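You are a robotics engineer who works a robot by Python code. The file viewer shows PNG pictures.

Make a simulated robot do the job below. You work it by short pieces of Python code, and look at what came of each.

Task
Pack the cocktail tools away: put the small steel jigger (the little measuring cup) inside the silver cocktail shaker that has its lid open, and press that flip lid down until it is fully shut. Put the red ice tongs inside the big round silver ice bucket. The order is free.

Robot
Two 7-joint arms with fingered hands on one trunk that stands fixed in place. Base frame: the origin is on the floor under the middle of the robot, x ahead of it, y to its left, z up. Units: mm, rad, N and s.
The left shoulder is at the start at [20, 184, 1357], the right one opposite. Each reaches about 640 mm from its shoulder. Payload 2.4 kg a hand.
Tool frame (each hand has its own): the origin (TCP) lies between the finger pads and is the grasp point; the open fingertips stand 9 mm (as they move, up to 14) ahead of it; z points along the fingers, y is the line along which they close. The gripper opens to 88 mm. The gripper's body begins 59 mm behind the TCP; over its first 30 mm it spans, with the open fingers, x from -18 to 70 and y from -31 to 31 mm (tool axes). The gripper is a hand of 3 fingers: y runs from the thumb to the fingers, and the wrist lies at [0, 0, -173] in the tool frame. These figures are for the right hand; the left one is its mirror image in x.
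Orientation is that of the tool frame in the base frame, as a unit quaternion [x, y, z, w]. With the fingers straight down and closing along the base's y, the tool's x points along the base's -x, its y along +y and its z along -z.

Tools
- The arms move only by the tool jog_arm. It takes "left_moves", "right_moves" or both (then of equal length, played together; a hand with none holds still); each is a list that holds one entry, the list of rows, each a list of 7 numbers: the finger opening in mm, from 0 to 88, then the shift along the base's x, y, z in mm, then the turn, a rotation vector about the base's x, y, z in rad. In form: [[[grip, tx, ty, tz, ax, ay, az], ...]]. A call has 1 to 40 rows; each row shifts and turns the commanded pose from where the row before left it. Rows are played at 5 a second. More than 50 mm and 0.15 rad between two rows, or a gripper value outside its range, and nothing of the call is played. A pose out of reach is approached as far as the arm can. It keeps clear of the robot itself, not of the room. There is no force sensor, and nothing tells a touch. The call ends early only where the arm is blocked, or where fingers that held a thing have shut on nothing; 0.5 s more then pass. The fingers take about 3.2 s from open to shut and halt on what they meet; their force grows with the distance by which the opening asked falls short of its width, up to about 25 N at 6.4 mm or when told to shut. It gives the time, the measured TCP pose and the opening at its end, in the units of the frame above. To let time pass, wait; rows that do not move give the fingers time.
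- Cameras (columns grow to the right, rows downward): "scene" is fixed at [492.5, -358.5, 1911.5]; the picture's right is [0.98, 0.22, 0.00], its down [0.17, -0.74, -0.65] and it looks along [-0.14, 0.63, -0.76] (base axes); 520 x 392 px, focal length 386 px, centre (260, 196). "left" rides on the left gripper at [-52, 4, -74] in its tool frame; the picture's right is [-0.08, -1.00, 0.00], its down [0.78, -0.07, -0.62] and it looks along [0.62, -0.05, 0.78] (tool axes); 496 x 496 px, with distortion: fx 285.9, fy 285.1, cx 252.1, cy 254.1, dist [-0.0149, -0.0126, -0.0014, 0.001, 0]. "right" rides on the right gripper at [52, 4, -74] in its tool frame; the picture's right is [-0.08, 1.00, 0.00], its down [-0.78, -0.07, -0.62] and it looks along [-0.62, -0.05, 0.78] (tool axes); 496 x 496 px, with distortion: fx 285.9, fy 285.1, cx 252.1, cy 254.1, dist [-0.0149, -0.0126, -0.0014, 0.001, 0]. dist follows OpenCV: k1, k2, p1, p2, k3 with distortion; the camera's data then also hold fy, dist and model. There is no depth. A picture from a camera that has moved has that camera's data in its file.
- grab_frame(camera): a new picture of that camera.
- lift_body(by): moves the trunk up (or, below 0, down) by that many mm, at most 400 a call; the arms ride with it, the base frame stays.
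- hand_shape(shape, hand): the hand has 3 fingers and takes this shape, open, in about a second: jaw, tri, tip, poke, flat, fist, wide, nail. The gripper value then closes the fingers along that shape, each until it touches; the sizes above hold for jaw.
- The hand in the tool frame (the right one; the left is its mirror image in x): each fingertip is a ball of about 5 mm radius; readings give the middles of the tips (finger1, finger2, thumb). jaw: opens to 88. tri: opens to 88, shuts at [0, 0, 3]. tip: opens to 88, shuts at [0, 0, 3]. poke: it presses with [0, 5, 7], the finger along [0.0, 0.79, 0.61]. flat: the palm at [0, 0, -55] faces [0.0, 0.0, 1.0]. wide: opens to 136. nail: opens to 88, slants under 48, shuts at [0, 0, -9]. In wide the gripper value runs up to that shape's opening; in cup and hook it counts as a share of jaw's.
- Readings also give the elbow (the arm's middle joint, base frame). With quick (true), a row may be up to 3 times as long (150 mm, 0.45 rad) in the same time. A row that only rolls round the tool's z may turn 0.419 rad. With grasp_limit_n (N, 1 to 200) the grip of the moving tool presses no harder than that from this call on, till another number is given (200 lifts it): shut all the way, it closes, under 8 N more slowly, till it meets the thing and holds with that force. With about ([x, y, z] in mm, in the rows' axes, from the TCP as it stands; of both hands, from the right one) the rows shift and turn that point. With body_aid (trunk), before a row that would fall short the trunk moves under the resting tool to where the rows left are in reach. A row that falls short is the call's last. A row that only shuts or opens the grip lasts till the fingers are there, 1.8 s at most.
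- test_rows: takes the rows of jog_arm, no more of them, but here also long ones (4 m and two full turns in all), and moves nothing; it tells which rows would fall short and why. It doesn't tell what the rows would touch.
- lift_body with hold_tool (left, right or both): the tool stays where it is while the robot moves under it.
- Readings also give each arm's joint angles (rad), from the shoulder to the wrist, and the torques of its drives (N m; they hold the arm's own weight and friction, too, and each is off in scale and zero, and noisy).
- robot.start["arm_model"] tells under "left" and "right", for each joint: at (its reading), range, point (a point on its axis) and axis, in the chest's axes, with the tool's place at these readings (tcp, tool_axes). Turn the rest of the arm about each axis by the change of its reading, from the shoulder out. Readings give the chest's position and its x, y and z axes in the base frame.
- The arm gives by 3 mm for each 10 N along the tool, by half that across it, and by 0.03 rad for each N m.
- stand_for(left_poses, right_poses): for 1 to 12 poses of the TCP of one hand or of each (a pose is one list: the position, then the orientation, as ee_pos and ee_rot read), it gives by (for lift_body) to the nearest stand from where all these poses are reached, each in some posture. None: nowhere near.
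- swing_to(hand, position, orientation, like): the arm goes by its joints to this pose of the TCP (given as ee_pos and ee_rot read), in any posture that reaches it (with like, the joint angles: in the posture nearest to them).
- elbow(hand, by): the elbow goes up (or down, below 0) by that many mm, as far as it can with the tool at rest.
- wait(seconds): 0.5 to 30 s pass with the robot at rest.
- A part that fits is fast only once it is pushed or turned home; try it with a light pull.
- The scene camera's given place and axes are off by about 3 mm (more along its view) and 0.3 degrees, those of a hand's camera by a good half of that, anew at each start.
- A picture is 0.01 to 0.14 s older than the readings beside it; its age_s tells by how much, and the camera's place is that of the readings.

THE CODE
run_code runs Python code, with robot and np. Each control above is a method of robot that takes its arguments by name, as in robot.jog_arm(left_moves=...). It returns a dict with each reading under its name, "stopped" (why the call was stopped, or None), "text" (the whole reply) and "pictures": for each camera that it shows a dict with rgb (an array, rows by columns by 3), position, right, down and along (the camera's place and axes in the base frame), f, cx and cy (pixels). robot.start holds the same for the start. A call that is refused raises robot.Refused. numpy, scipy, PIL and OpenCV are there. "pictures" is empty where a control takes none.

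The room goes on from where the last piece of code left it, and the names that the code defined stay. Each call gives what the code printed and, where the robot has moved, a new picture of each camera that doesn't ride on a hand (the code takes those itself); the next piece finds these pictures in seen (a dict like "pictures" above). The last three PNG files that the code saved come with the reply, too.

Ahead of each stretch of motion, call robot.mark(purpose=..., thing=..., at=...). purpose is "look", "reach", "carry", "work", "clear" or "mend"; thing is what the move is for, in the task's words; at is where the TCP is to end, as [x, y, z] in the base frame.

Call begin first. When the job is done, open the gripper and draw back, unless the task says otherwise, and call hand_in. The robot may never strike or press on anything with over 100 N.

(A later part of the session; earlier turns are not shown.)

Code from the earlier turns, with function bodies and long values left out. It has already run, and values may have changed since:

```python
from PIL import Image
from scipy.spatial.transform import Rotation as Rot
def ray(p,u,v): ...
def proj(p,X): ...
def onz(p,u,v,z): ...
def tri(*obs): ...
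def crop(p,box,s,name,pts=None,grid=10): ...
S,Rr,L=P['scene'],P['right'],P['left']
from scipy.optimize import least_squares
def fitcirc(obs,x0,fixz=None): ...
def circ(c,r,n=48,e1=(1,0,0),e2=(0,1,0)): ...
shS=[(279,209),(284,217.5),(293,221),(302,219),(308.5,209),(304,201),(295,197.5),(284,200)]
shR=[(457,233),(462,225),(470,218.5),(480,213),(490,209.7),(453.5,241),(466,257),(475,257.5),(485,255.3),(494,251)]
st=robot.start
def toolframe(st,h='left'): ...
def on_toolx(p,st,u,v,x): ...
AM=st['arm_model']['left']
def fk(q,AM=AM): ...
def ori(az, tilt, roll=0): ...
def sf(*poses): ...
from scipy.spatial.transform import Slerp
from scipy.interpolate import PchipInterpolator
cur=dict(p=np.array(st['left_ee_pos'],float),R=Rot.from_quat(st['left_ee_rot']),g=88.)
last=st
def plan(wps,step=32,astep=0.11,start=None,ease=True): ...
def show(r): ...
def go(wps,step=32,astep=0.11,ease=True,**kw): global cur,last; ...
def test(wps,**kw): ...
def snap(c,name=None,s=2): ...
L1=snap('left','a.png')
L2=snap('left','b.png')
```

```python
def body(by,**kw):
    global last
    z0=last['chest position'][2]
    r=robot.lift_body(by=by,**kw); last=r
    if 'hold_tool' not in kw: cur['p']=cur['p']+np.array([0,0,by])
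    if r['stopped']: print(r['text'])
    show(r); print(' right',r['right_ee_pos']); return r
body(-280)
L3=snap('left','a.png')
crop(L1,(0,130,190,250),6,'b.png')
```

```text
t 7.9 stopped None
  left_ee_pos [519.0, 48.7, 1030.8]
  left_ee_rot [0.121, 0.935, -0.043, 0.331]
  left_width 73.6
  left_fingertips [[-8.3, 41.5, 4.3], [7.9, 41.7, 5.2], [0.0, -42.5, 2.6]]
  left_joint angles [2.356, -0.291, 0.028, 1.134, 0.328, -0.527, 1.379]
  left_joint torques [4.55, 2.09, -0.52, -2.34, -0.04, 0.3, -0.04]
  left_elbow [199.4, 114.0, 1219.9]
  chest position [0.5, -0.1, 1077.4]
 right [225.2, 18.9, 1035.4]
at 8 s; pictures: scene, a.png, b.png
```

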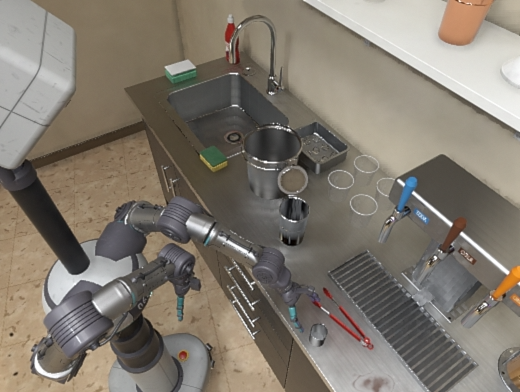

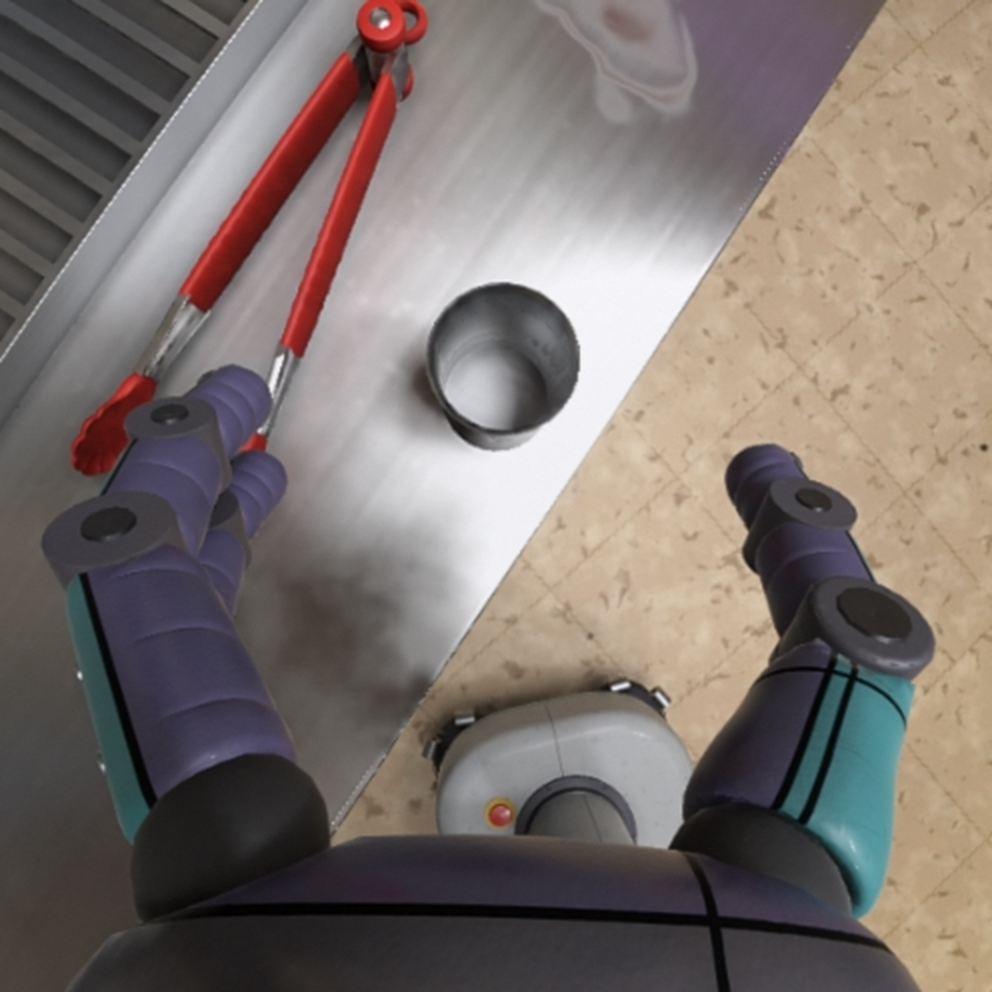

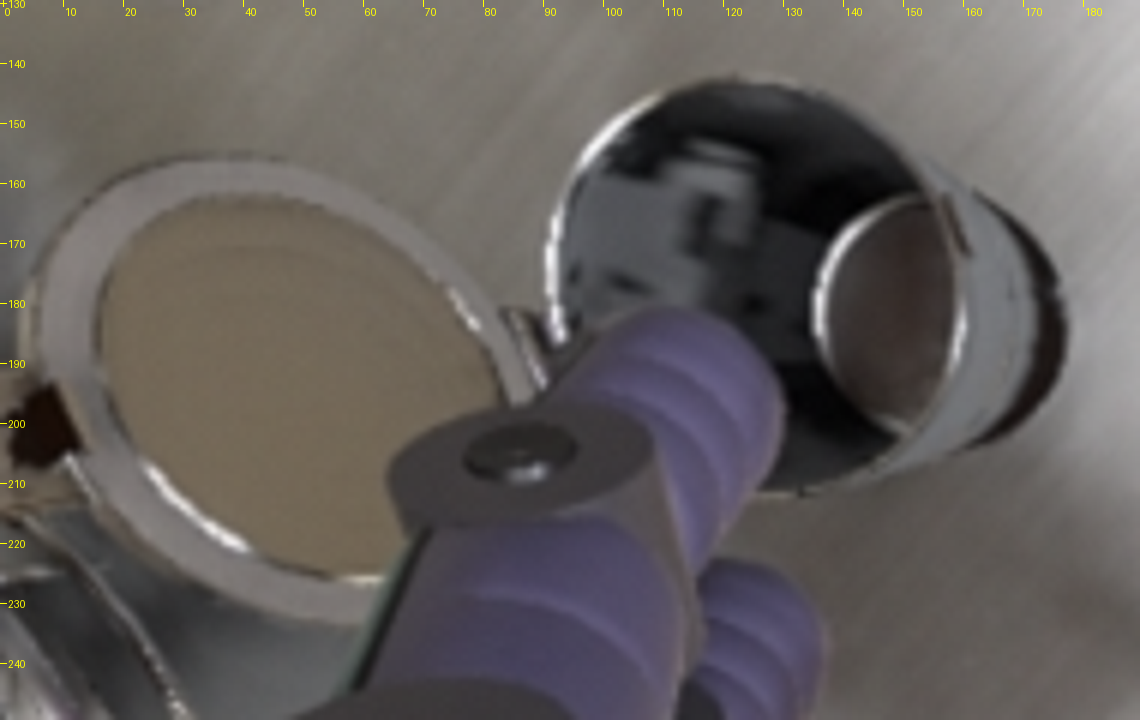

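```python
h=lambda pts:[((u-.5)/2,(v-.5)/2) for u,v in pts]
j3=h([(427,358),(503,282),(580,360),(505,434),(449,305),(558,305),(558,413),(450,411)])
j2=h([(457,458),(484,431),(511,459),(484,486)])
j1=h([(655,190),(685,162),(709,190),(680,220)])
jR=[(265,270),(268,264.3),(275,262),(282,263.7),(286,269.5),(282,275.5),(276,278),(268,275.7)]
print('jig',fitcirc([(L3,j3),(L2,j2),(L1,j1)],[554,36,963,22]))
print('jig',fitcirc([(L3,j3),(L2,j2),(L1,j1),(Rr,jR)],[554,36,963,22]))
def t3(*a): return tri(*[(p,(u-.5)/2,(v-.5)/2) for p,u,v in a])
print('pivot',t3((L3,381,19),(L2,437,316),(L1,656,33)))
print('slA',t3((L3,288,347),(L2,398,447),(L1,588,173)))
print('slB',t3((L3,186,294),(L2,358,427),(L1,550,146)))
print('tipB',t3((L3,85,470),(L2,317,496),(L1,497,214)))
print('tipA',t3((L2,369,522),(L1,544,250)))
print('stain',t3((L3,622,124),(L2,537,339),(Rr,470,583)))
print('stain',t3((L3,680,115),(L2,561,334),(L1,768,85)))
sh1=[(91.3,176),(93,163),(101,151),(111,144.5),(123,142.3),(136,145),(148,154),(157,167),(160,183),(156,196),(146,207),(133,211.5)]
print('shaker',fitcirc([(L1,sh1),(Rr,shR)],[430,330,1050,42]))
print('shaker',fitcirc([(L1,sh1),(S,shS)],[430,330,1050,42]))
print('shaker',fitcirc([(L1,sh1),(S,shS),(Rr,shR)],[430,330,1050,42]))
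print('inner bottom',fitcirc([(L1,[(152,162),(144,165),(138,172),(136,181),(138,191),(144,199),(150,202)])],[434,336,905,32],fixz=905))
crop(L3,(20,0,230,260),4,'a.png')
```

```text
jig (array([553.3,  37.9, 965.9,  20.8]), array([-0. ,  0.6,  0.4, -0.3,  0.1,  0.7,  0.2, -0.4, -0.9, -1. ,  0.2,
        1.2,  1.1,  0.2, -1.1, -0.8]))
jig (array([553.7,  37.4, 964.3,  20.9]), array([ 0.3,  0.6,  0.1, -0.2,  0.4,  0.5,  0. , -0.1, -0.6, -1.4, -0.2,
        1.4,  0.9,  0.2, -1.1, -1. ,  0. ,  0.7,  0.2, -0.6, -0.3, -0.8,
        0.8,  0.1]))
pivot (array([674.3,  52.7, 941.5]), [0.3, 1.4, 1.1])
slA (array([578.7, 103.6, 931. ]), [0.5, 1.2, 0.9])
slB (array([601. , 133.1, 929.5]), [2.0, 1.7, 1.5])
tipB (array([551.5, 177.1, 926.7]), [1.3, 1.6, 1.0])
tipA (array([522.7, 139.3, 923.7]), [0.6, 0.6])
stain (array([652.1, -39.8, 910.4]), [9.7, 11.0, 20.6])
stain (array([651. , -51.1, 909.9]), [3.0, 1.0, 3.0])
shaker (array([ 434.4,  341. , 1048.8,   43.5]), array([-0.4,  0. , -0.1,  0. ,  0.1,  0.1, -0.9, -0.3,  0.5,  0.1, -0.1,
       -0.8, -0.8,  1.1,  0.7,  0.3, -0.1, -0.4, -0.3,  0.5,  0.8,  0. ]))
shaker (array([ 435.1,  344.1, 1039.5,   43.8]), array([ 0.8,  1.2,  0.9,  0.9,  0.8,  0.6, -0.6, -0.1,  0.7,  0.4,  0.4,
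       -0.2, -0.4, -0. ,  0.6, -1.5, -2. , -1.2, -0.7, -0.7]))
shaker (array([ 435.2,  339.7, 1048.1,   43. ]), array([ 1.7,  1.7,  0.9,  0.4, -0.1, -0.7, -2. , -1.4, -0.3, -0.2,  0.4,
        0.4,  0.4,  2.4,  3.6,  1.1, -1.6, -2.6, -2.9, -2.1, -2.1,  0.1,
        0.1,  0.2,  0.4, -1.8, -0.5,  1. ,  1.9,  1.7]))
inner bottom (array([435.1, 343. , 905.1,  36.1]), array([-0.1,  0.2,  0.1, -0.4,  0. ,  0.5, -0.3]))
at 8 s; pictures: a.png
```

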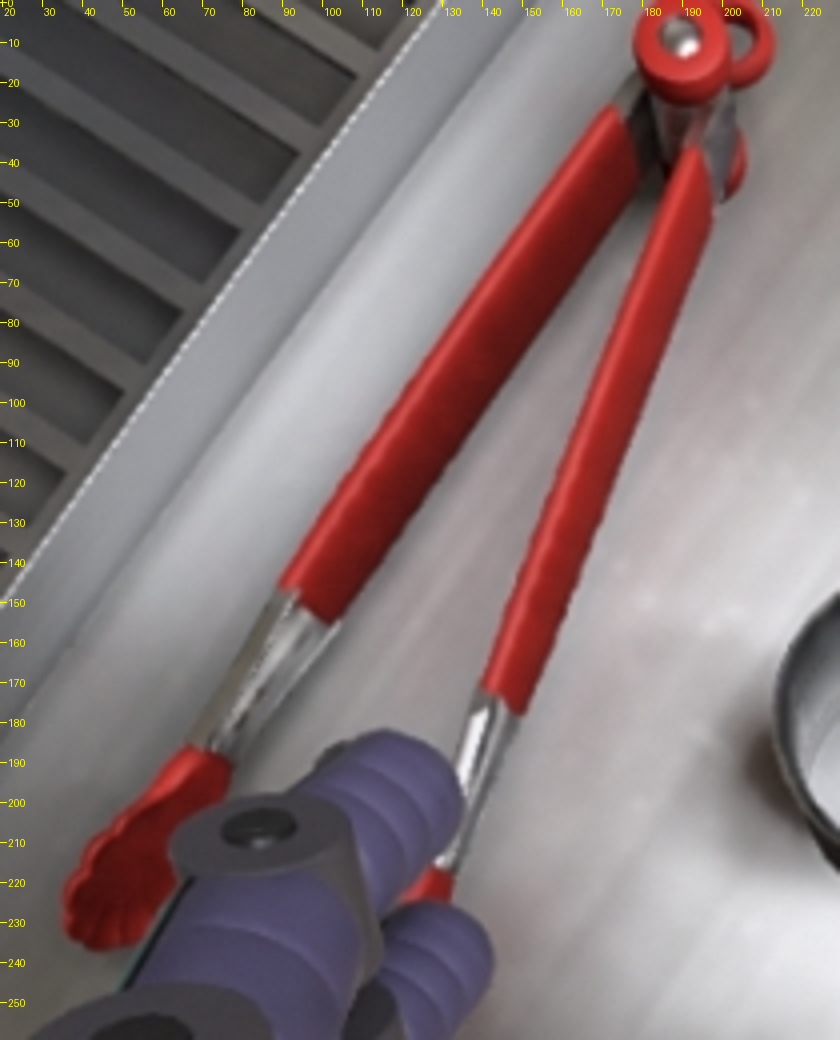

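```python
go([([547,39.3,985],ori(-15,37),64),([551.7,38,956],ori(-15,36.5),60)],step=22)
L4=snap('left','a.png')
S4=snap('scene'); crop(S4,(270,270,380,365),8,'b.png')
```

```text
t 9.3 stopped None
  left_ee_pos [550.8, 38.2, 955.3]
  left_ee_rot [0.123, 0.941, -0.04, 0.313]
  left_width 57.1
  left_fingertips [[-7.8, 34.9, 3.7], [8.7, 35.3, 2.5], [-0.3, -35.9, 3.0]]
  left_joint angles [1.991, -0.325, -0.082, 0.766, 0.291, -0.578, 1.452]
  left_joint torques [5.93, 0.85, -0.47, -2.31, -0.02, 0.22, -0.03]
  left_elbow [239.8, 110.4, 1145.7]
  chest position [0.5, -0.1, 1077.4]
at 9 s; pictures: scene, a.png, b.png
```

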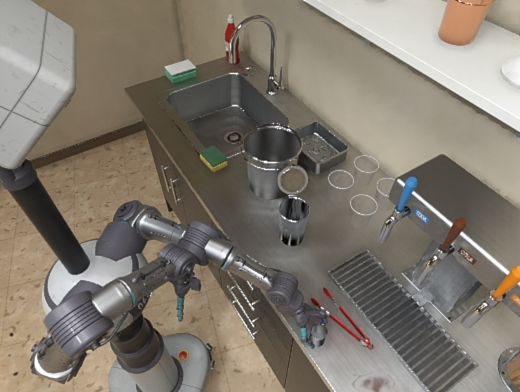

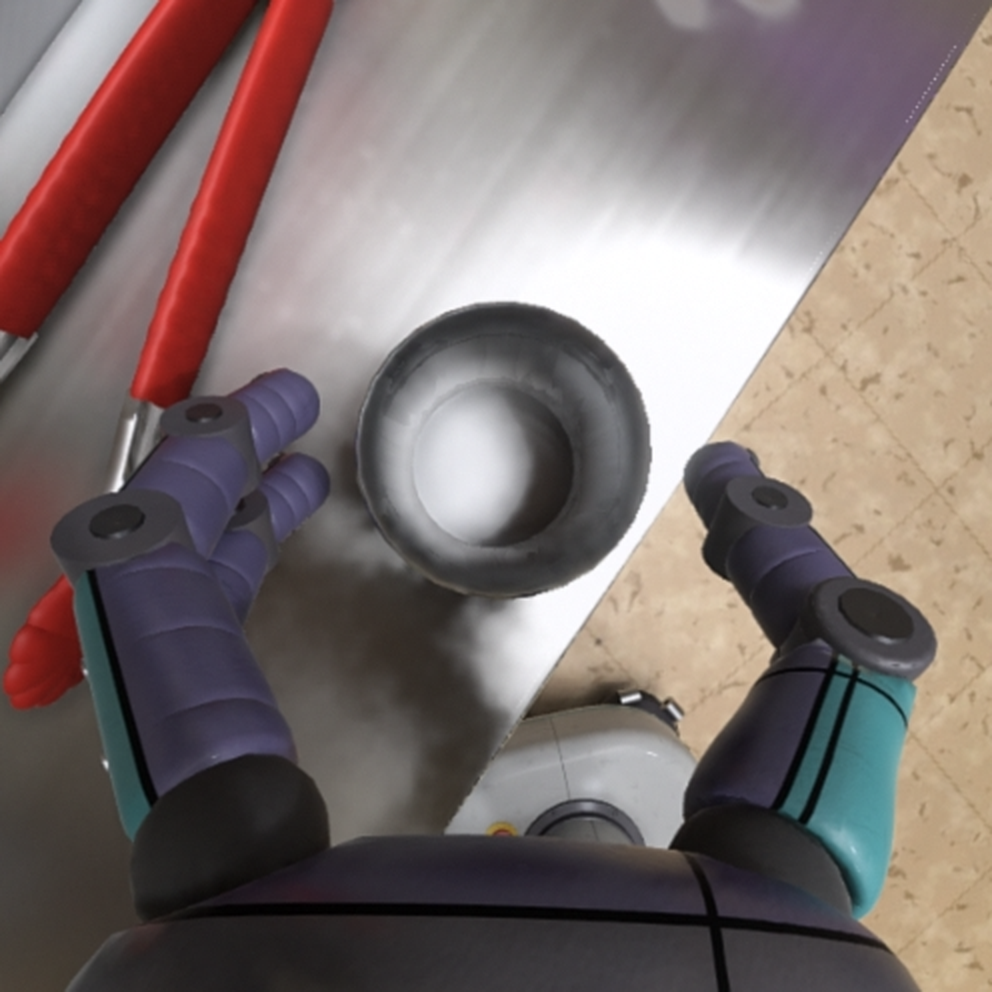

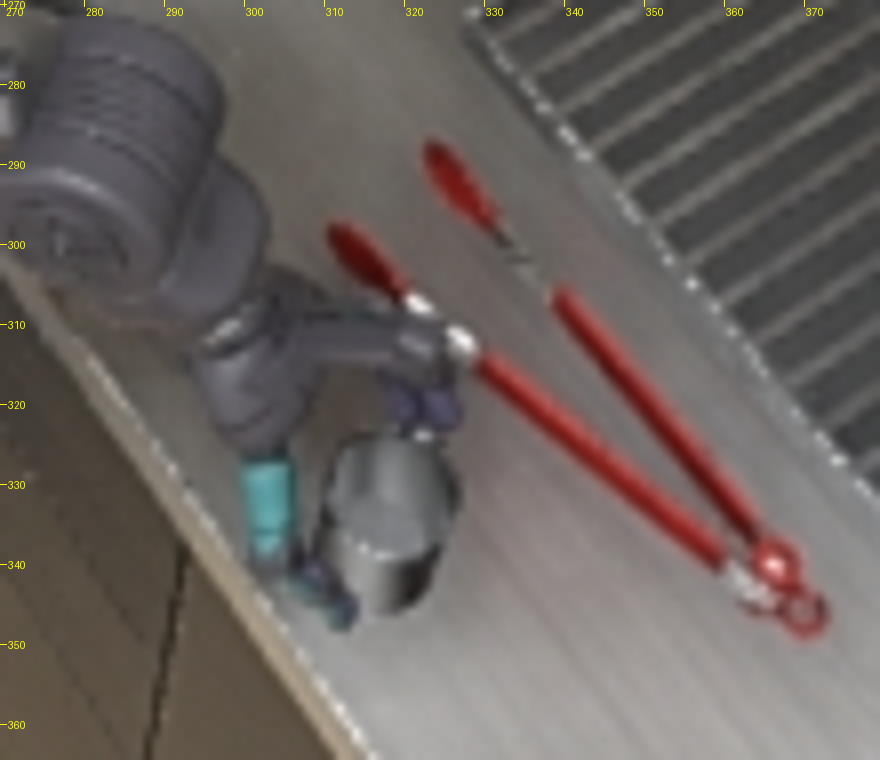

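```python
j4=h([(357,450),(504,301),(651,449),(504,596),(400,345),(608,345),(608,553),(400,553)])
print(fitcirc([(L4,j4),(L3,j3)],[554,36,963,22]))
def tips(r):
    t,R=toolframe(r); return (t+np.array(r['left_fingertips'])@R.T).round(1)
print(tips(last)); print(proj(L4,tips(last))*2)
print('slA',t3((L3,288,347),(L4,140,400)),'slB low',t3((L3,207,313),(L4,33,337)))
print('inner bottom',fitcirc([(L4,h([(415,465),(494,383),(575,463),(495,547)])),(L3,h([(445,388),(495,338),(546,388)]))],[554,36,913,20]))
```

```text
(array([553.5,  37.5, 966. ,  20.8]), array([-0.2, -0.2, -0.1,  0. , -0.3, -0.2,  0. , -0. ,  0.3,  0.2, -0. ,
       -0.1,  0.1,  0.2,  0.1, -0. ]))
[[567.9  69.8 957.1]
 [554.6  73.7 948.1]
 [543.6   3.  953. ]]
[[277.56542342 399.34122489]
 [288.91473301 489.45064026]
 [715.4950774  474.45410358]]
slA (array([577.6, 102.2, 935.2]), [0.1, 0.1]) slB low (array([600.6, 132.3, 917.4]), [0.3, 0.3])
inner bottom (array([553.1,  38.3, 931.3,  16.5]), array([-0.9, -0.2, -0. ,  0.1,  0.7,  0.3, -0.1]))
at 9 s; pictures: none, as the robot has not moved
```

```python
def grip(g,n=1,**kw):
    global last
    r=robot.jog_arm(left_moves=[[[g,0,0,0,0,0,0]]*n],**kw); last=r; cur['g']=g; show(r); return r
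grip(0,grasp_limit_n=10)
L5=snap('left','a.png')
```

```text
t 11.2 stopped None
  left_ee_pos [550.6, 38.1, 955.2]
  left_ee_rot [0.123, 0.941, -0.04, 0.313]
  left_width 36.2
  left_fingertips [[-8.3, 22.0, 2.6], [7.5, 22.2, 3.2], [0.6, -26.1, 1.9]]
  left_joint angles [1.991, -0.325, -0.082, 0.768, 0.291, -0.578, 1.452]
  left_joint torques [5.81, 1.17, -0.51, -2.48, -0.06, 0.18, 0.0]
  left_elbow [239.8, 110.4, 1145.7]
  chest position [0.5, -0.1, 1077.4]
at 11 s; pictures: scene, a.png
```

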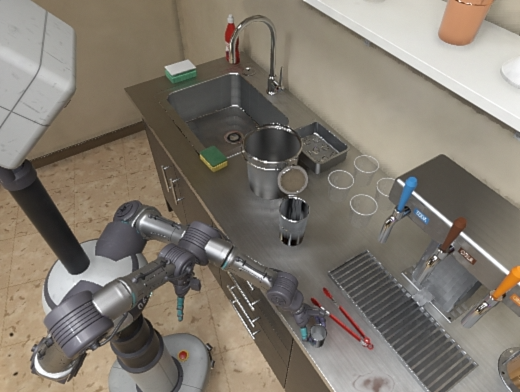

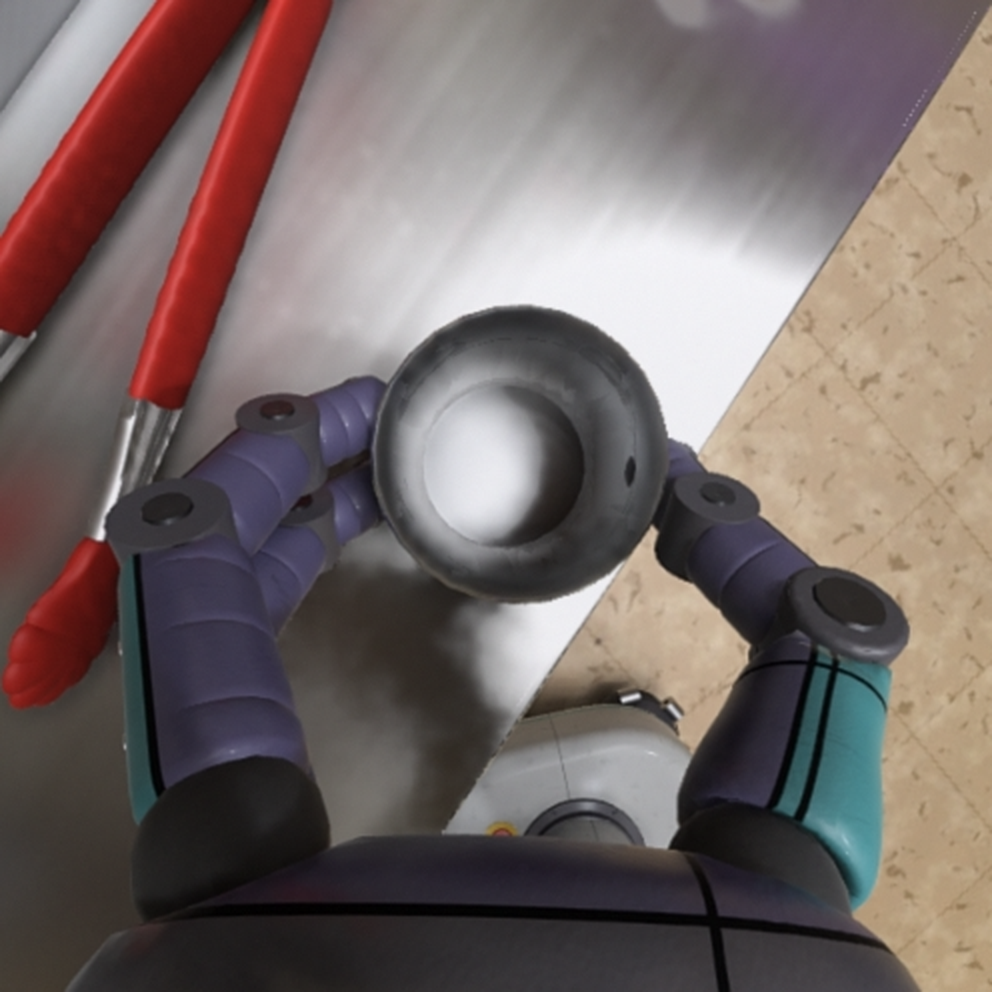

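```python
for n,(u,v,x) in dict(f_d=(138.5,204.5,-15),f_m=(84,254,-17),t_d=(358,246.5,-7),t_m=(424,301,-9.5)).items():
    print(n,on_toolx(L5,last,u,v,x))
for n,(u,v,x) in dict(f_m_out=(52,262,-16),f_d_out=(117,210,-14),t_m_out=(455,310,-8.5),t_d_out=(380,252,-6)).items():
    print(n,on_toolx(L5,last,u,v,x))
lidL=[(6.5,183),(9,171),(17,161.5),(28,157),(40,155.5),(55,159.5),(68,168.5),(79,180),(86,193),(58,233),(45,231),(30,224),(18,214)]
lidS=[(277.3,180),(280,171.5),(286,167),(294,165.2),(302,168),(307.5,177),(305,186.5),(299,192),(291,193.7),(282,189.5)]
def lidres(x,C=np.array([434.5,341,1049.]),cams=None):
    az,ang,rh,dl,r,dz=x
    b=np.array([np.cos(az),np.sin(az),0]);ax=np.array([-np.sin(az),np.cos(az),0]);H=C+b*rh+[0,0,dz]
    u=-b*np.cos(ang)+np.array([0,0,1])*np.sin(ang);n=np.cross(ax,u);c=H+u*dl
    out=[]
    for p,pts,off in cams:
        for uu,vv in pts:
            o,d=ray(p,uu,vv);o=o+off;q=o+d*((c-o)@n)/(d@n);out.append(np.linalg.norm(q-c)-r)
    return out+[(rh-dl)*1.0,(dz-2)*0.3]
cS=fitcirc([(S,shS)],[434,336,1049,42],fixz=1049)[0];off=np.array([434.5-cS[0],341-cS[1],0]);print(off)
s=least_squares(lambda x:lidres(x,cams=[(L1,lidL,np.zeros(3)),(S,lidS,off)]),[1.83,2.0,47,47,44,2]);print(np.degrees(s.x[:2]),s.x[2:],np.round(s.fun,1))
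```

```text
f_d [-15.   29.1 -11.6]
f_m [-17.   31.7 -34.4]
t_d [ -7.  -29.5 -11.7]
t_m [ -9.5 -36.7 -33.7]
f_m_out [-16.   36.9 -36.1]
f_d_out [-14.   34.  -13.4]
t_m_out [ -8.5 -43.6 -34.9]
t_d_out [ -6.  -36.  -12.2]
[-0.5  5.   0. ]
[105.29306775 115.30835861] [49.07050866 49.10614642 43.77248157  2.62531727] [-1.2 -0.7 -0.5 -0.6  0.6  0.8 -0.5 -0.3  0.3  0.8  0.5  0.1  0.1 -0.2
  0.7 -0.1  0.5  0.3  0.4 -0.2  0.5  0.4 -1.7 -0.   0.2]
at 11 s; pictures: none, as the robot has not moved
```

```python
T=36.5
w=[([545,45,1010],ori(-14,T),0),([492,200,1120],ori(8,T),0),([440,328,1122],ori(28,T),0),([436,343.5,1074],ori(30,T),0)]
rows,_=plan(w,step=30); t=robot.test_rows(left_moves=[rows])['text']; print(t)
print((cur['p']+np.cumsum(np.array(rows)[:,1:4],0)).round())
if t.startswith('every row'):
    robot.mark(purpose='carry',thing='small steel jigger into the cocktail shaker',at=[437,344,1038])
    go(w,step=30)
    L6=snap('left','a.png')
    S6=snap('scene'); crop(S6,(240,140,340,255),8,'b.png')
```

```text
every row is in reach
left fingertips at the last pose, as now bent (base frame): [[430.0, 367.0, 1076.0], [419.0, 361.0, 1067.0], [448.0, 323.0, 1072.0]]
[[ 550.   39.  972.]
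 [ 547.   43. 1001.]
 [ 542.   50. 1024.]
 [ 536.   66. 1047.]
 [ 528.   88. 1068.]
 [ 520.  114. 1088.]
 [ 511.  142. 1104.]
 [ 502.  171. 1115.]
 [ 493.  198. 1120.]
 [ 482.  226. 1121.]
 [ 468.  258. 1121.]
 [ 455.  289. 1122.]
 [ 445.  315. 1122.]
 [ 439.  331. 1121.]
 [ 436.  341. 1093.]
 [ 436.  344. 1074.]]
t 15.0 stopped None
  left_ee_pos [432.4, 344.7, 1073.7]
  left_ee_rot [-0.244, 0.918, 0.081, 0.302]
  left_width 35.9
  left_fingertips [[-8.6, 22.3, 3.9], [7.5, 22.2, 3.2], [-0.2, -25.2, 2.2]]
  left_joint angles [2.637, -0.021, -0.483, 1.531, 0.269, -0.539, 1.564]
  left_joint torques [4.13, -1.08, -0.79, -2.87, -0.08, 0.17, 0.02]
  left_elbow [155.1, 191.6, 1276.4]
  chest position [0.5, -0.0, 1077.4]
at 15 s; pictures: scene, a.png, b.png
```

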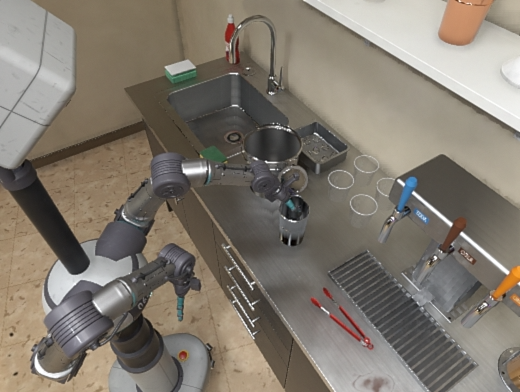

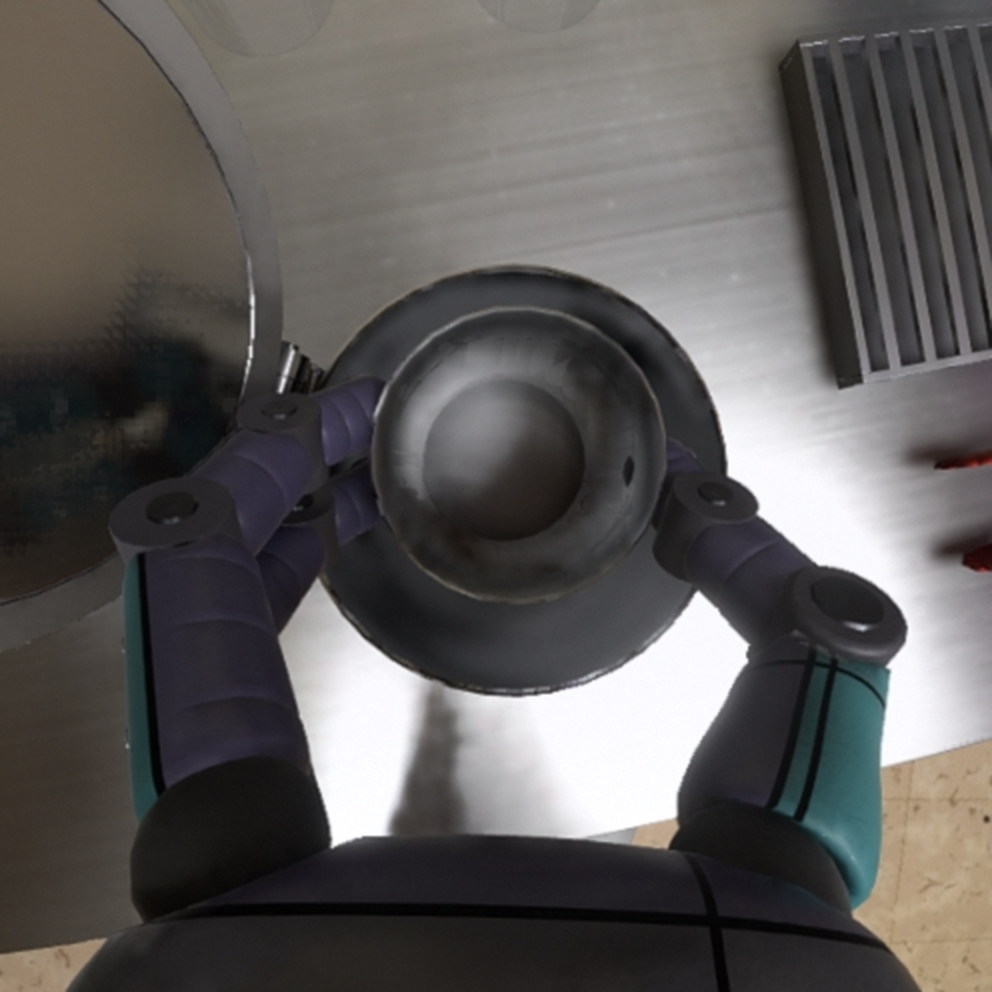

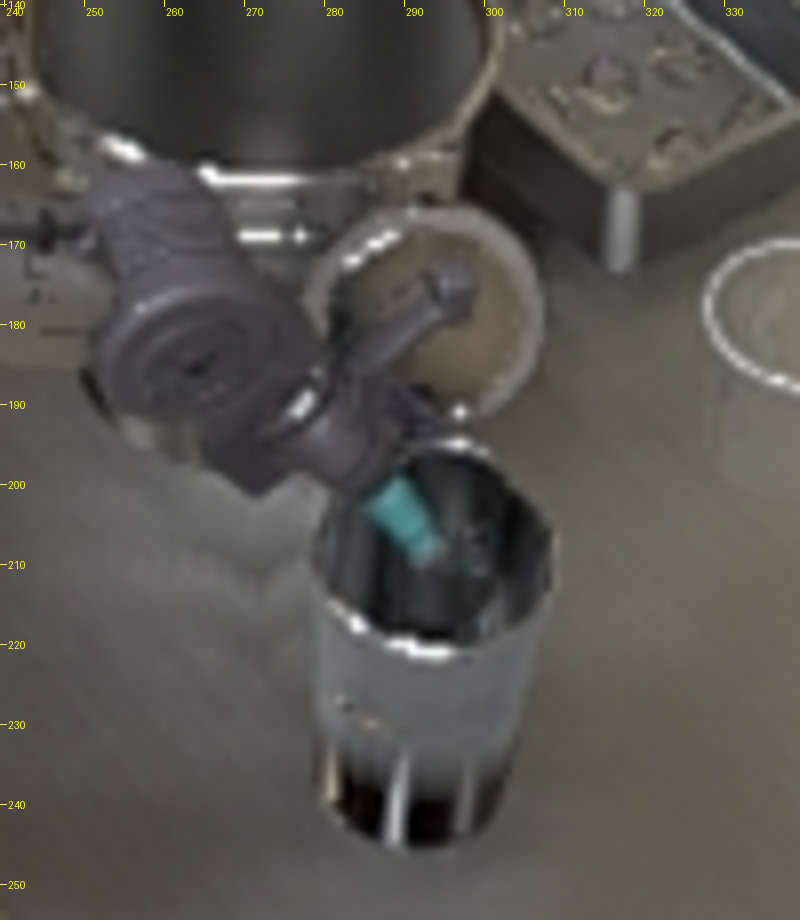

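```python
sh6=h([(510,265),(420,285),(345,343),(600,283),(680,346),(718,420),(727,470),(690,597),(620,665),(520,696),(420,675),(350,622),(324,584)])
print(fitcirc([(L6,sh6),(L1,sh1)],[434,341,1049,43]))
print(fitcirc([(L6,sh6)],[434,341,1049,43],fixz=1049))
C=fitcirc([(L6,sh6),(L1,sh1)],[434,341,1049,43])[0]
def handpts(open_=0):
    P_=[]
    for sgn,xs in ((1,(-8,8)),(-1,(0,))):
        js=[(17,-59,10),(34.3+.45*open_,-34,8.3),(29.3+.85*open_,-11.6,6.5),(24+open_,3,5)]
        for x in xs:
            for a,b in zip(js[:-1],js[1:]):
                for f in np.linspace(0,1,12):
                    y,z,r=np.array(a)*(1-f)+np.array(b)*f; P_.append((x,sgn*y,z,r))
    return np.array(P_)
def clear(p,R,open_):
    H=handpts(open_);X=p+H[:,:3]@R.as_matrix().T
    rad=np.hypot(X[:,0]-C[0],X[:,1]-C[1]);dz=X[:,2]-C[2];rin=C[3]-1.5
    d=np.where(dz<0,rin+0.05*dz-rad,np.hypot(rin-rad,dz))-H[:,3];return d.min()
R=ori(30,T);fw=np.array([np.cos(np.radians(30)),np.sin(np.radians(30)),0])
for dep in (0,5,10,14,18,22):
    print(dep,[round(clear(C[:3]+fw*o-[0,0,dep],R,4.5),1) for o in (0,3,6,9,12,15)])
```

```text
(array([ 434.5,  340.5, 1049.6,   43.1]), array([-0.2, -0.2, -0.1,  0. , -0. , -0. ,  0.2, -0.3, -0.1,  0.2,  0. ,
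       -0.1, -0.3,  0.1,  0.4,  0.1,  0.2,  0.2,  0.1, -0.9, -0.2,  0.6,
        0.3,  0.3, -0.4]))
(array([ 434.6,  340.3, 1050. ,   43.3]), array([-0.1, -0. ,  0. ,  0.1,  0. , -0. ,  0.2, -0.3, -0.1,  0.3,  0.1,
       -0. , -0.1]))
0 [np.float64(1.0), np.float64(1.8), np.float64(2.4), np.float64(2.9), np.float64(2.1), np.float64(0.4)]
5 [np.float64(-1.6), np.float64(-0.6), np.float64(0.3), np.float64(0.9), np.float64(1.4), np.float64(-0.3)]
10 [np.float64(-4.1), np.float64(-3.0), np.float64(-2.0), np.float64(-1.2), np.float64(-0.5), np.float64(-0.5)]
14 [np.float64(-6.3), np.float64(-5.0), np.float64(-4.0), np.float64(-3.0), np.float64(-2.2), np.float64(-1.5)]
18 [np.float64(-8.5), np.float64(-6.9), np.float64(-6.0), np.float64(-4.9), np.float64(-3.9), np.float64(-3.1)]
22 [np.float64(-10.7), np.float64(-9.0), np.float64(-7.7), np.float64(-7.0), np.float64(-5.8), np.float64(-4.8)]
at 15 s; pictures: none, as the robot has not moved
```

```python
go([([445.3,344.8,1044.5],ori(30,T),0)],step=12)
L7=snap('left','a.png')
print(clear(np.array(last['left_ee_pos']),Rot.from_quat(last['left_ee_rot']),4))
```

```text
t 16.0 stopped None
  left_ee_pos [443.8, 346.3, 1044.0]
  left_ee_rot [-0.244, 0.918, 0.081, 0.302]
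  left_width 35.9
  left_fingertips [[-8.6, 22.3, 3.9], [7.5, 22.2, 3.2], [-0.2, -25.2, 2.2]]
  left_joint angles [2.559, 0.002, -0.463, 1.532, 0.284, -0.454, 1.562]
  left_joint torques [4.23, -0.55, -0.78, -2.63, -0.01, 0.29, -0.01]
  left_elbow [171.6, 196.1, 1265.0]
  chest position [0.5, -0.0, 1077.4]
1.057312006468619
at 16 s; pictures: scene, a.png
```

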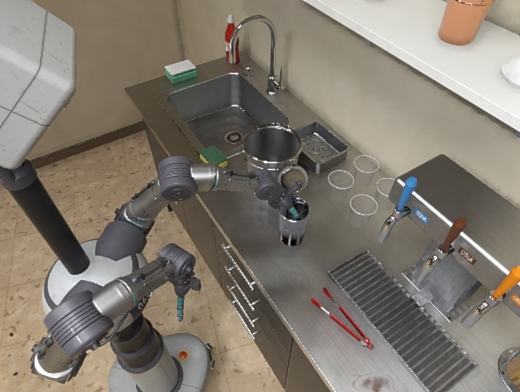

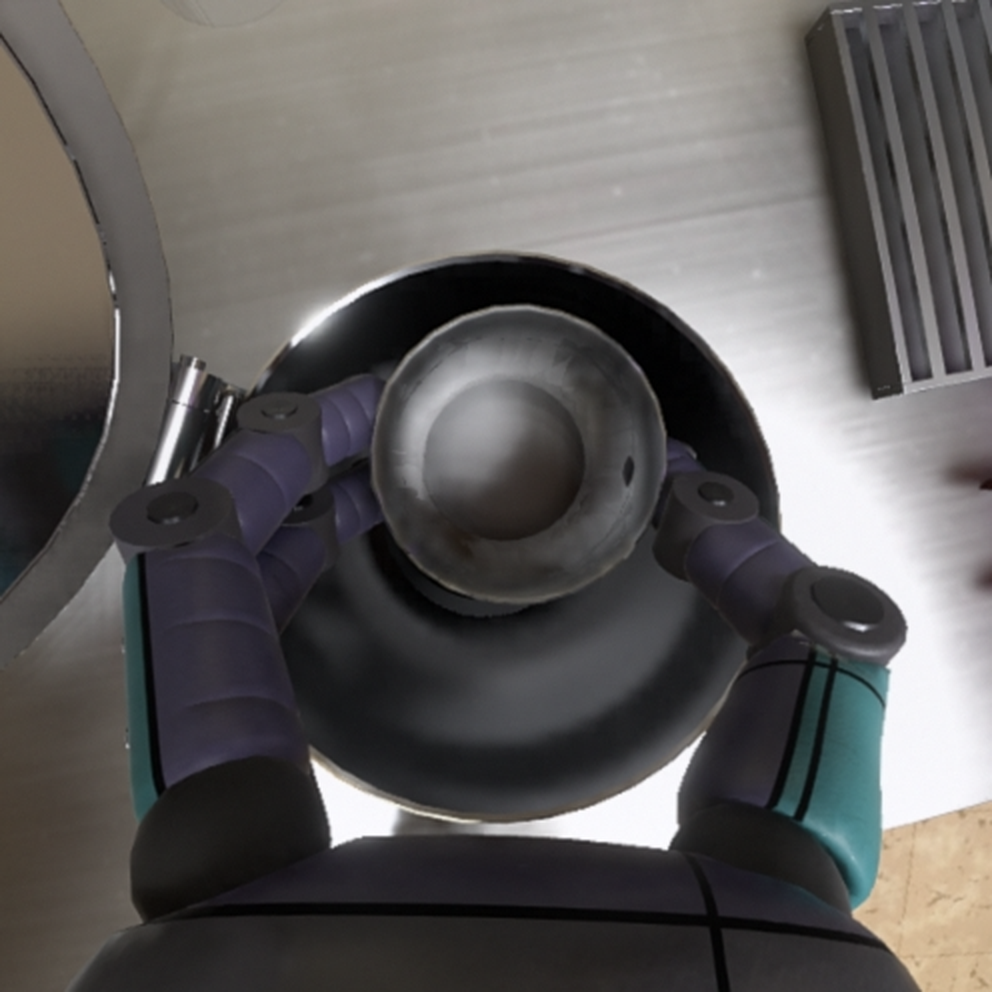

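```python
robot.mark(purpose='clear',thing='small steel jigger',at=[444,346,1044])
grip(45,n=3)
L8=snap('left','a.png')
```

```text
t 17.6 stopped None
  left_ee_pos [445.7, 346.0, 1044.7]
  left_ee_rot [-0.244, 0.918, 0.081, 0.302]
  left_width 45.3
  left_fingertips [[-8.0, 28.0, 3.3], [7.5, 26.4, 3.4], [0.8, -29.7, 2.7]]
  left_joint angles [2.557, -0.002, -0.461, 1.531, 0.284, -0.454, 1.564]
  left_joint torques [4.06, -0.68, -0.88, -2.45, -0.05, 0.18, 0.0]
  left_elbow [170.4, 195.2, 1261.2]
  chest position [0.5, -0.0, 1077.4]
at 18 s; pictures: scene, a.png
```

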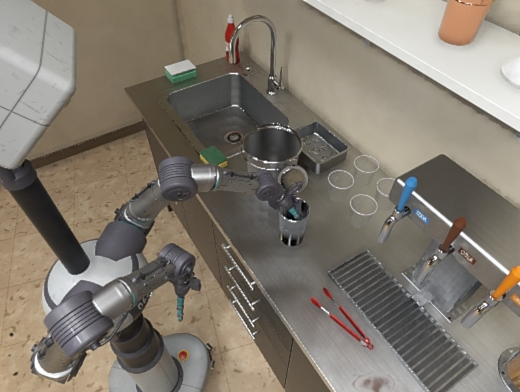

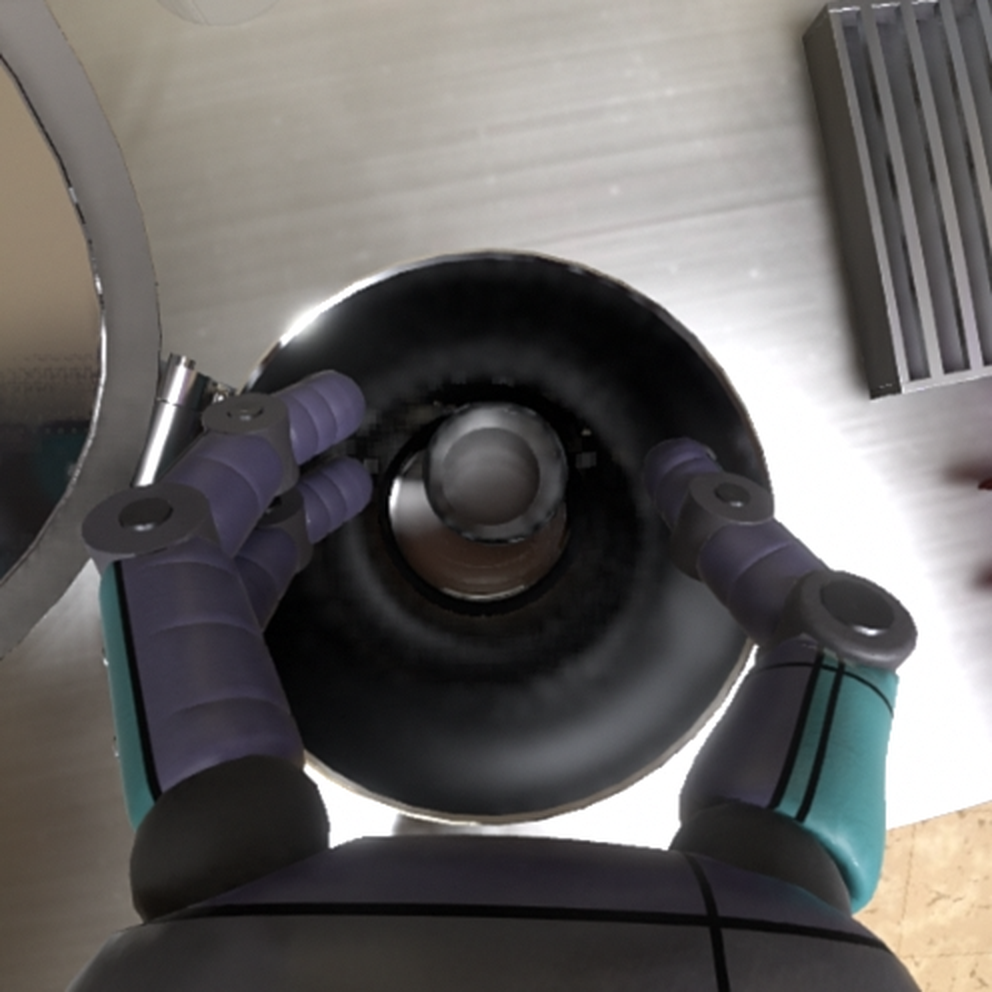

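```python
Cc=np.array([434.5,341,1049.6]);azl=np.radians(105.3);b=np.array([np.cos(azl),np.sin(azl),0]);Z=np.array([0,0,1.]);ah=np.array([b[1],-b[0],0])
def B(bb,z,a=0): return np.array([Cc[0],Cc[1],0])+b*bb+ah*a+Z*z
w=[([443,344,1075],ori(29,T),45),(B(22,1165,4),ori(20,T),28),(B(80,1180),ori(16,T),14),(B(130,1168),ori(15.3,T),0)]
rows,_=plan(w,step=28); t=robot.test_rows(left_moves=[rows])['text']; print(t)
pp=(cur['p']+np.cumsum(np.array(rows)[:,1:4],0)); print(np.c_[(pp-Cc)@b,pp[:,2]].round().tolist())
if t.startswith('every row'):
    robot.mark(purpose='reach',thing='flip lid of the cocktail shaker',at=B(130,1125).round().tolist())
    go(w,step=28,grasp_limit_n=200)
    L9=snap('left','a.png')
    S9=snap('scene'); crop(S9,(230,110,340,255),7,'b.png')
```

```text
every row is in reach
left fingertips at the last pose, as now bent (base frame): [[399.0, 496.0, 1169.0], [387.0, 492.0, 1160.0], [408.0, 439.0, 1165.0]]
[[0.0, 1057.0], [1.0, 1083.0], [4.0, 1112.0], [10.0, 1140.0], [19.0, 1161.0], [32.0, 1171.0], [57.0, 1178.0], [82.0, 1180.0], [102.0, 1178.0], [121.0, 1172.0], [130.0, 1168.0]]
t 20.4 stopped None
  left_ee_pos [396.5, 466.9, 1167.9]
  left_ee_rot [-0.128, 0.942, 0.041, 0.309]
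  left_width 0.1
  left_fingertips [[-8.2, -2.7, -0.4], [7.4, -3.8, -0.3], [-0.6, 6.4, -2.4]]
  left_joint angles [2.683, 0.454, -0.52, 0.822, 0.145, -1.117, 1.115]
  left_joint torques [3.52, -3.83, 0.0, -2.22, 0.0, 0.21, -0.01]
  left_elbow [134.0, 300.9, 1254.8]
  chest position [0.4, 0.1, 1077.4]
at 20 s; pictures: scene, a.png, b.png
```

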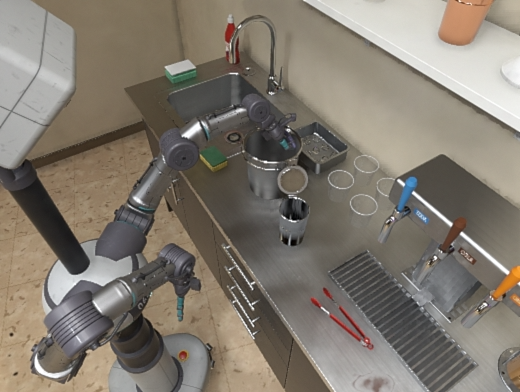

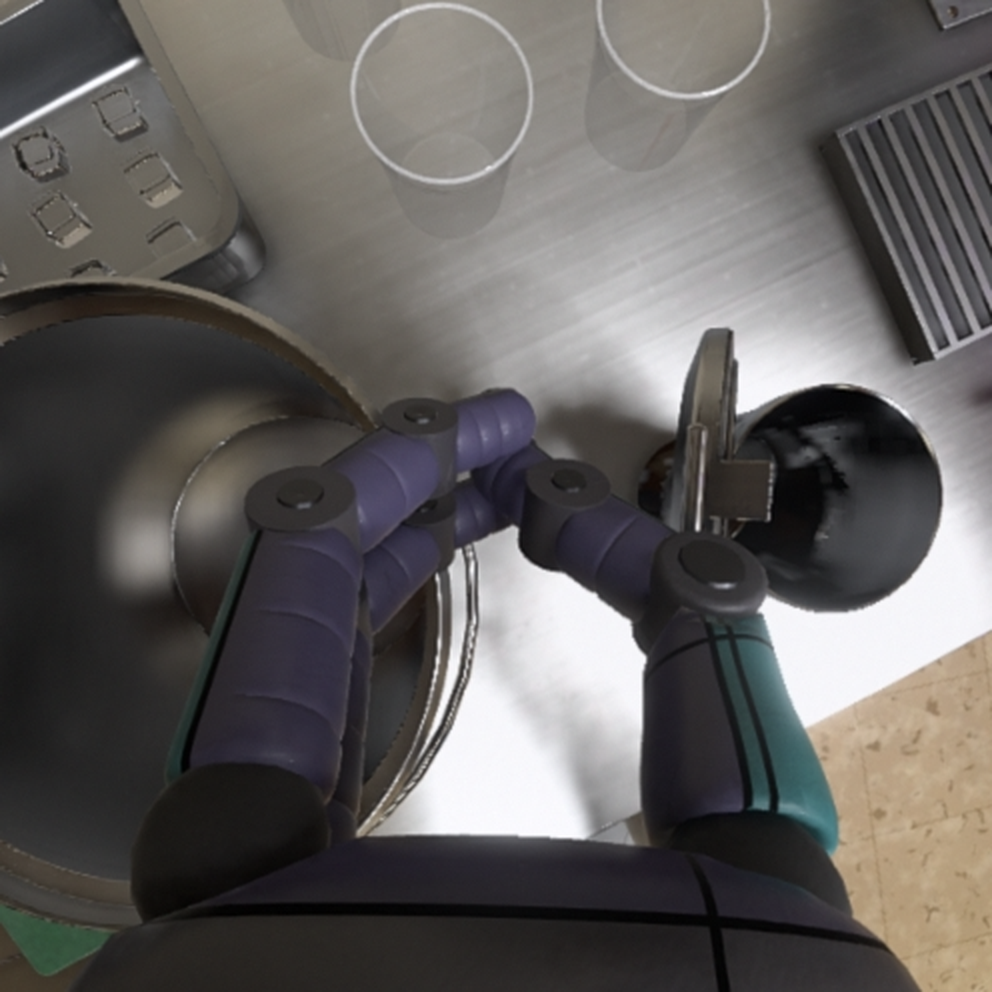

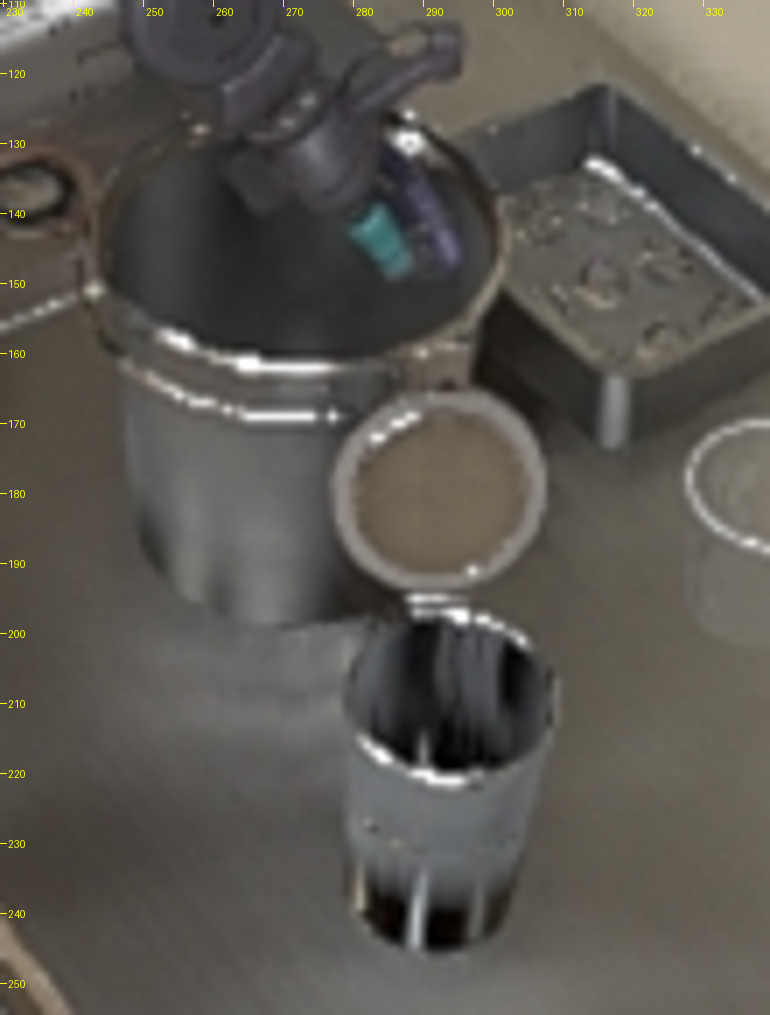

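```python
H=B(49,1052.2)
def U(th): th=np.radians(th); return -b*np.cos(th)+Z*np.sin(th)
def N(th): th=np.radians(th); return b*np.sin(th)+Z*np.cos(th)
pts=np.vstack([circ(H+U(115)*49,43.8,48,U(115),ah),circ(Cc,43.1)])
crop(L9,(300,150,480,320),6,'a.png',pts)
def onplane(p,u,v,P0,n):
    o,d=ray(p,u,v); return o+d*((P0-o)@n)/(d@n)
for nm,(u,v,rr) in dict(dome=(319.5,245,49),sideU=(366,165,49),sideT=(353,165,49),topT=(337,240,90),latchend=(386,245,95),lip=(348,235,99)).items():
    q=onplane(L9,u,v,H+U(115)*rr,U(115))-H; print(nm,round(q@N(115),1),round(q@ah,1))
bu9=h([(0,346),(60,322),(130,315),(200,323),(270,352),(330,398),(428,600),(415,700),(385,765),(100,900),(40,890),(0,873)])
buL_in=[(103,0),(106,30),(104,55),(98,75),(88,88),(70,100),(50,102.5),(25,98),(0,86.5)]
print('bucket inner rim',fitcirc([(L9,bu9),(L,buL_in)],[325,558,1084,86]))
print('bucket bottom',fitcirc([(L9,h([(172,540),(182,480),(220,438),(280,417),(340,421),(185,600),(207,635)])),(L,[(38,0),(41,15),(47,30),(57,45),(70,60),(85,68),(98,72)])],[325,558,914,70]))
```

```text
dome 18.7 -2.2
sideU -3.9 45.4
sideT 3.2 45.6
topT 4.6 -0.0
latchend -15.6 -1.1
lip -0.5 2.0
bucket inner rim (array([ 326.6,  550. , 1098.8,   84. ]), array([-0.8,  0.2,  0.4,  1. ,  0.6, -0.2, -0.6, -1.2, -1.6, -0.5,  1.3,
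        1.7,  0.5, -0.2,  0.2,  1.2,  0.9,  0.9, -0.4, -1.5, -1.7]))
bucket bottom (array([327.7, 557.4, 919.4,  76.3]), array([-1.7,  1.4,  0.9, -0.8,  0.1, -0.9,  1.1, -0.1, -0.1, -0.1, -0.6,
        1.6, -0.2, -0.5]))
at 20 s; pictures: a.png
```

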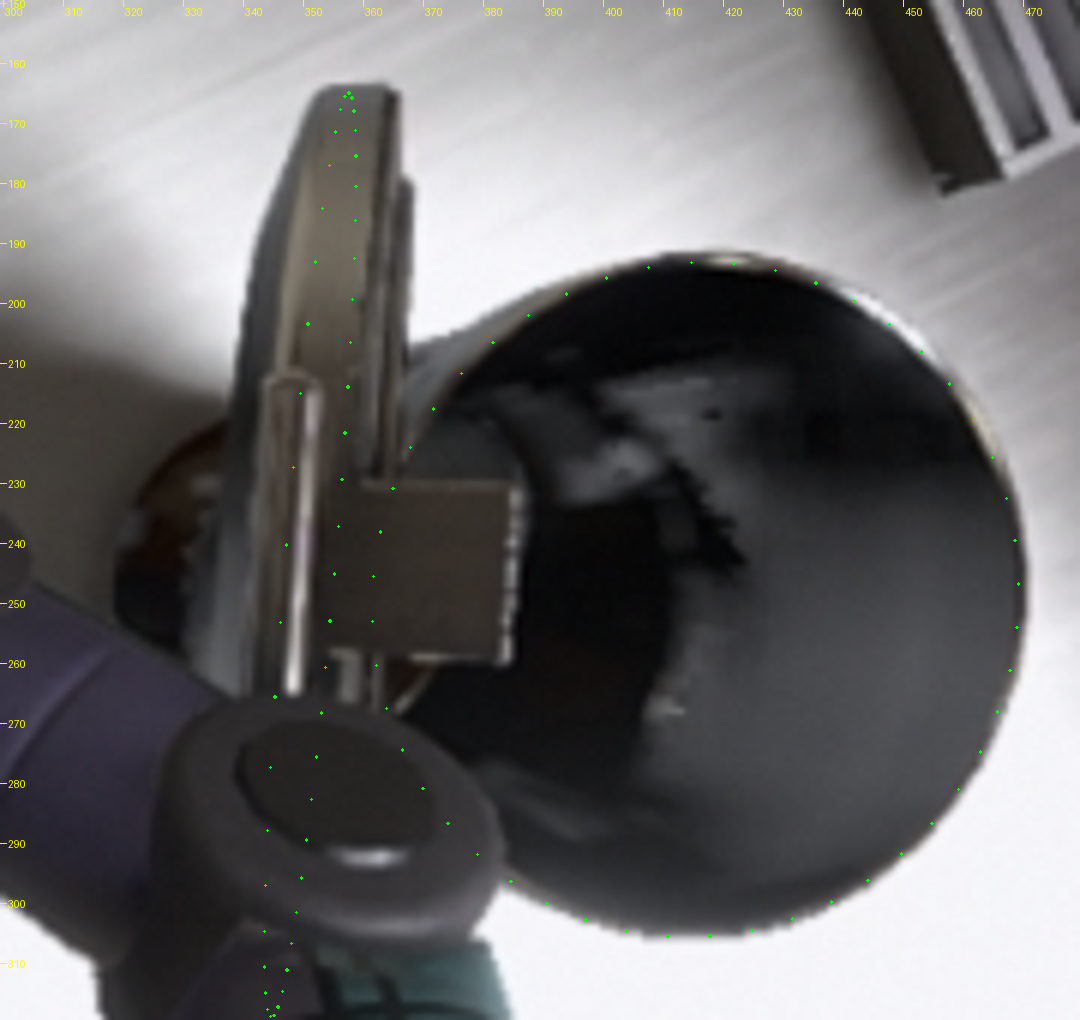

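```python
def arc(ph,r=76,a=4): return H+U(ph)*r+ah*a
A=15.3
w=[(B(116,1126,4),ori(A,34),0),(B(92,1119,4),ori(A,32),0),(arc(108),ori(A,30),0),(arc(95),ori(A,28),0)]
rows,_=plan(w,step=12); t=robot.test_rows(left_moves=[rows])['text']; print(t)
if t.startswith('every row'):
    robot.mark(purpose='work',thing='flip lid of the cocktail shaker',at=arc(6).round().tolist())
    go(w,step=12)
    L10=snap('left','a.png')
    S10=snap('scene'); crop(S10,(230,110,340,255),7,'b.png')
```

```text
every row is in reach
left fingertips at the last pose, as now bent (base frame): [[429.0, 394.0, 1132.0], [416.0, 390.0, 1125.0], [419.0, 403.0, 1130.0]]
t 22.9 stopped None
  left_ee_pos [422.5, 395.1, 1128.3]
  left_ee_rot [-0.128, 0.962, 0.032, 0.24]
  left_width 0.1
  left_fingertips [[-8.4, -3.5, 1.1], [7.2, -3.7, 1.2], [-0.6, 6.4, -2.4]]
  left_joint angles [2.618, 0.271, -0.478, 1.019, 0.173, -1.072, 1.251]
  left_joint torques [3.59, -2.54, -0.36, -2.63, -0.08, 0.07, 0.01]
  left_elbow [152.8, 262.2, 1263.6]
  chest position [0.4, 0.1, 1077.4]
at 25 s; pictures: scene, a.png, b.png
```

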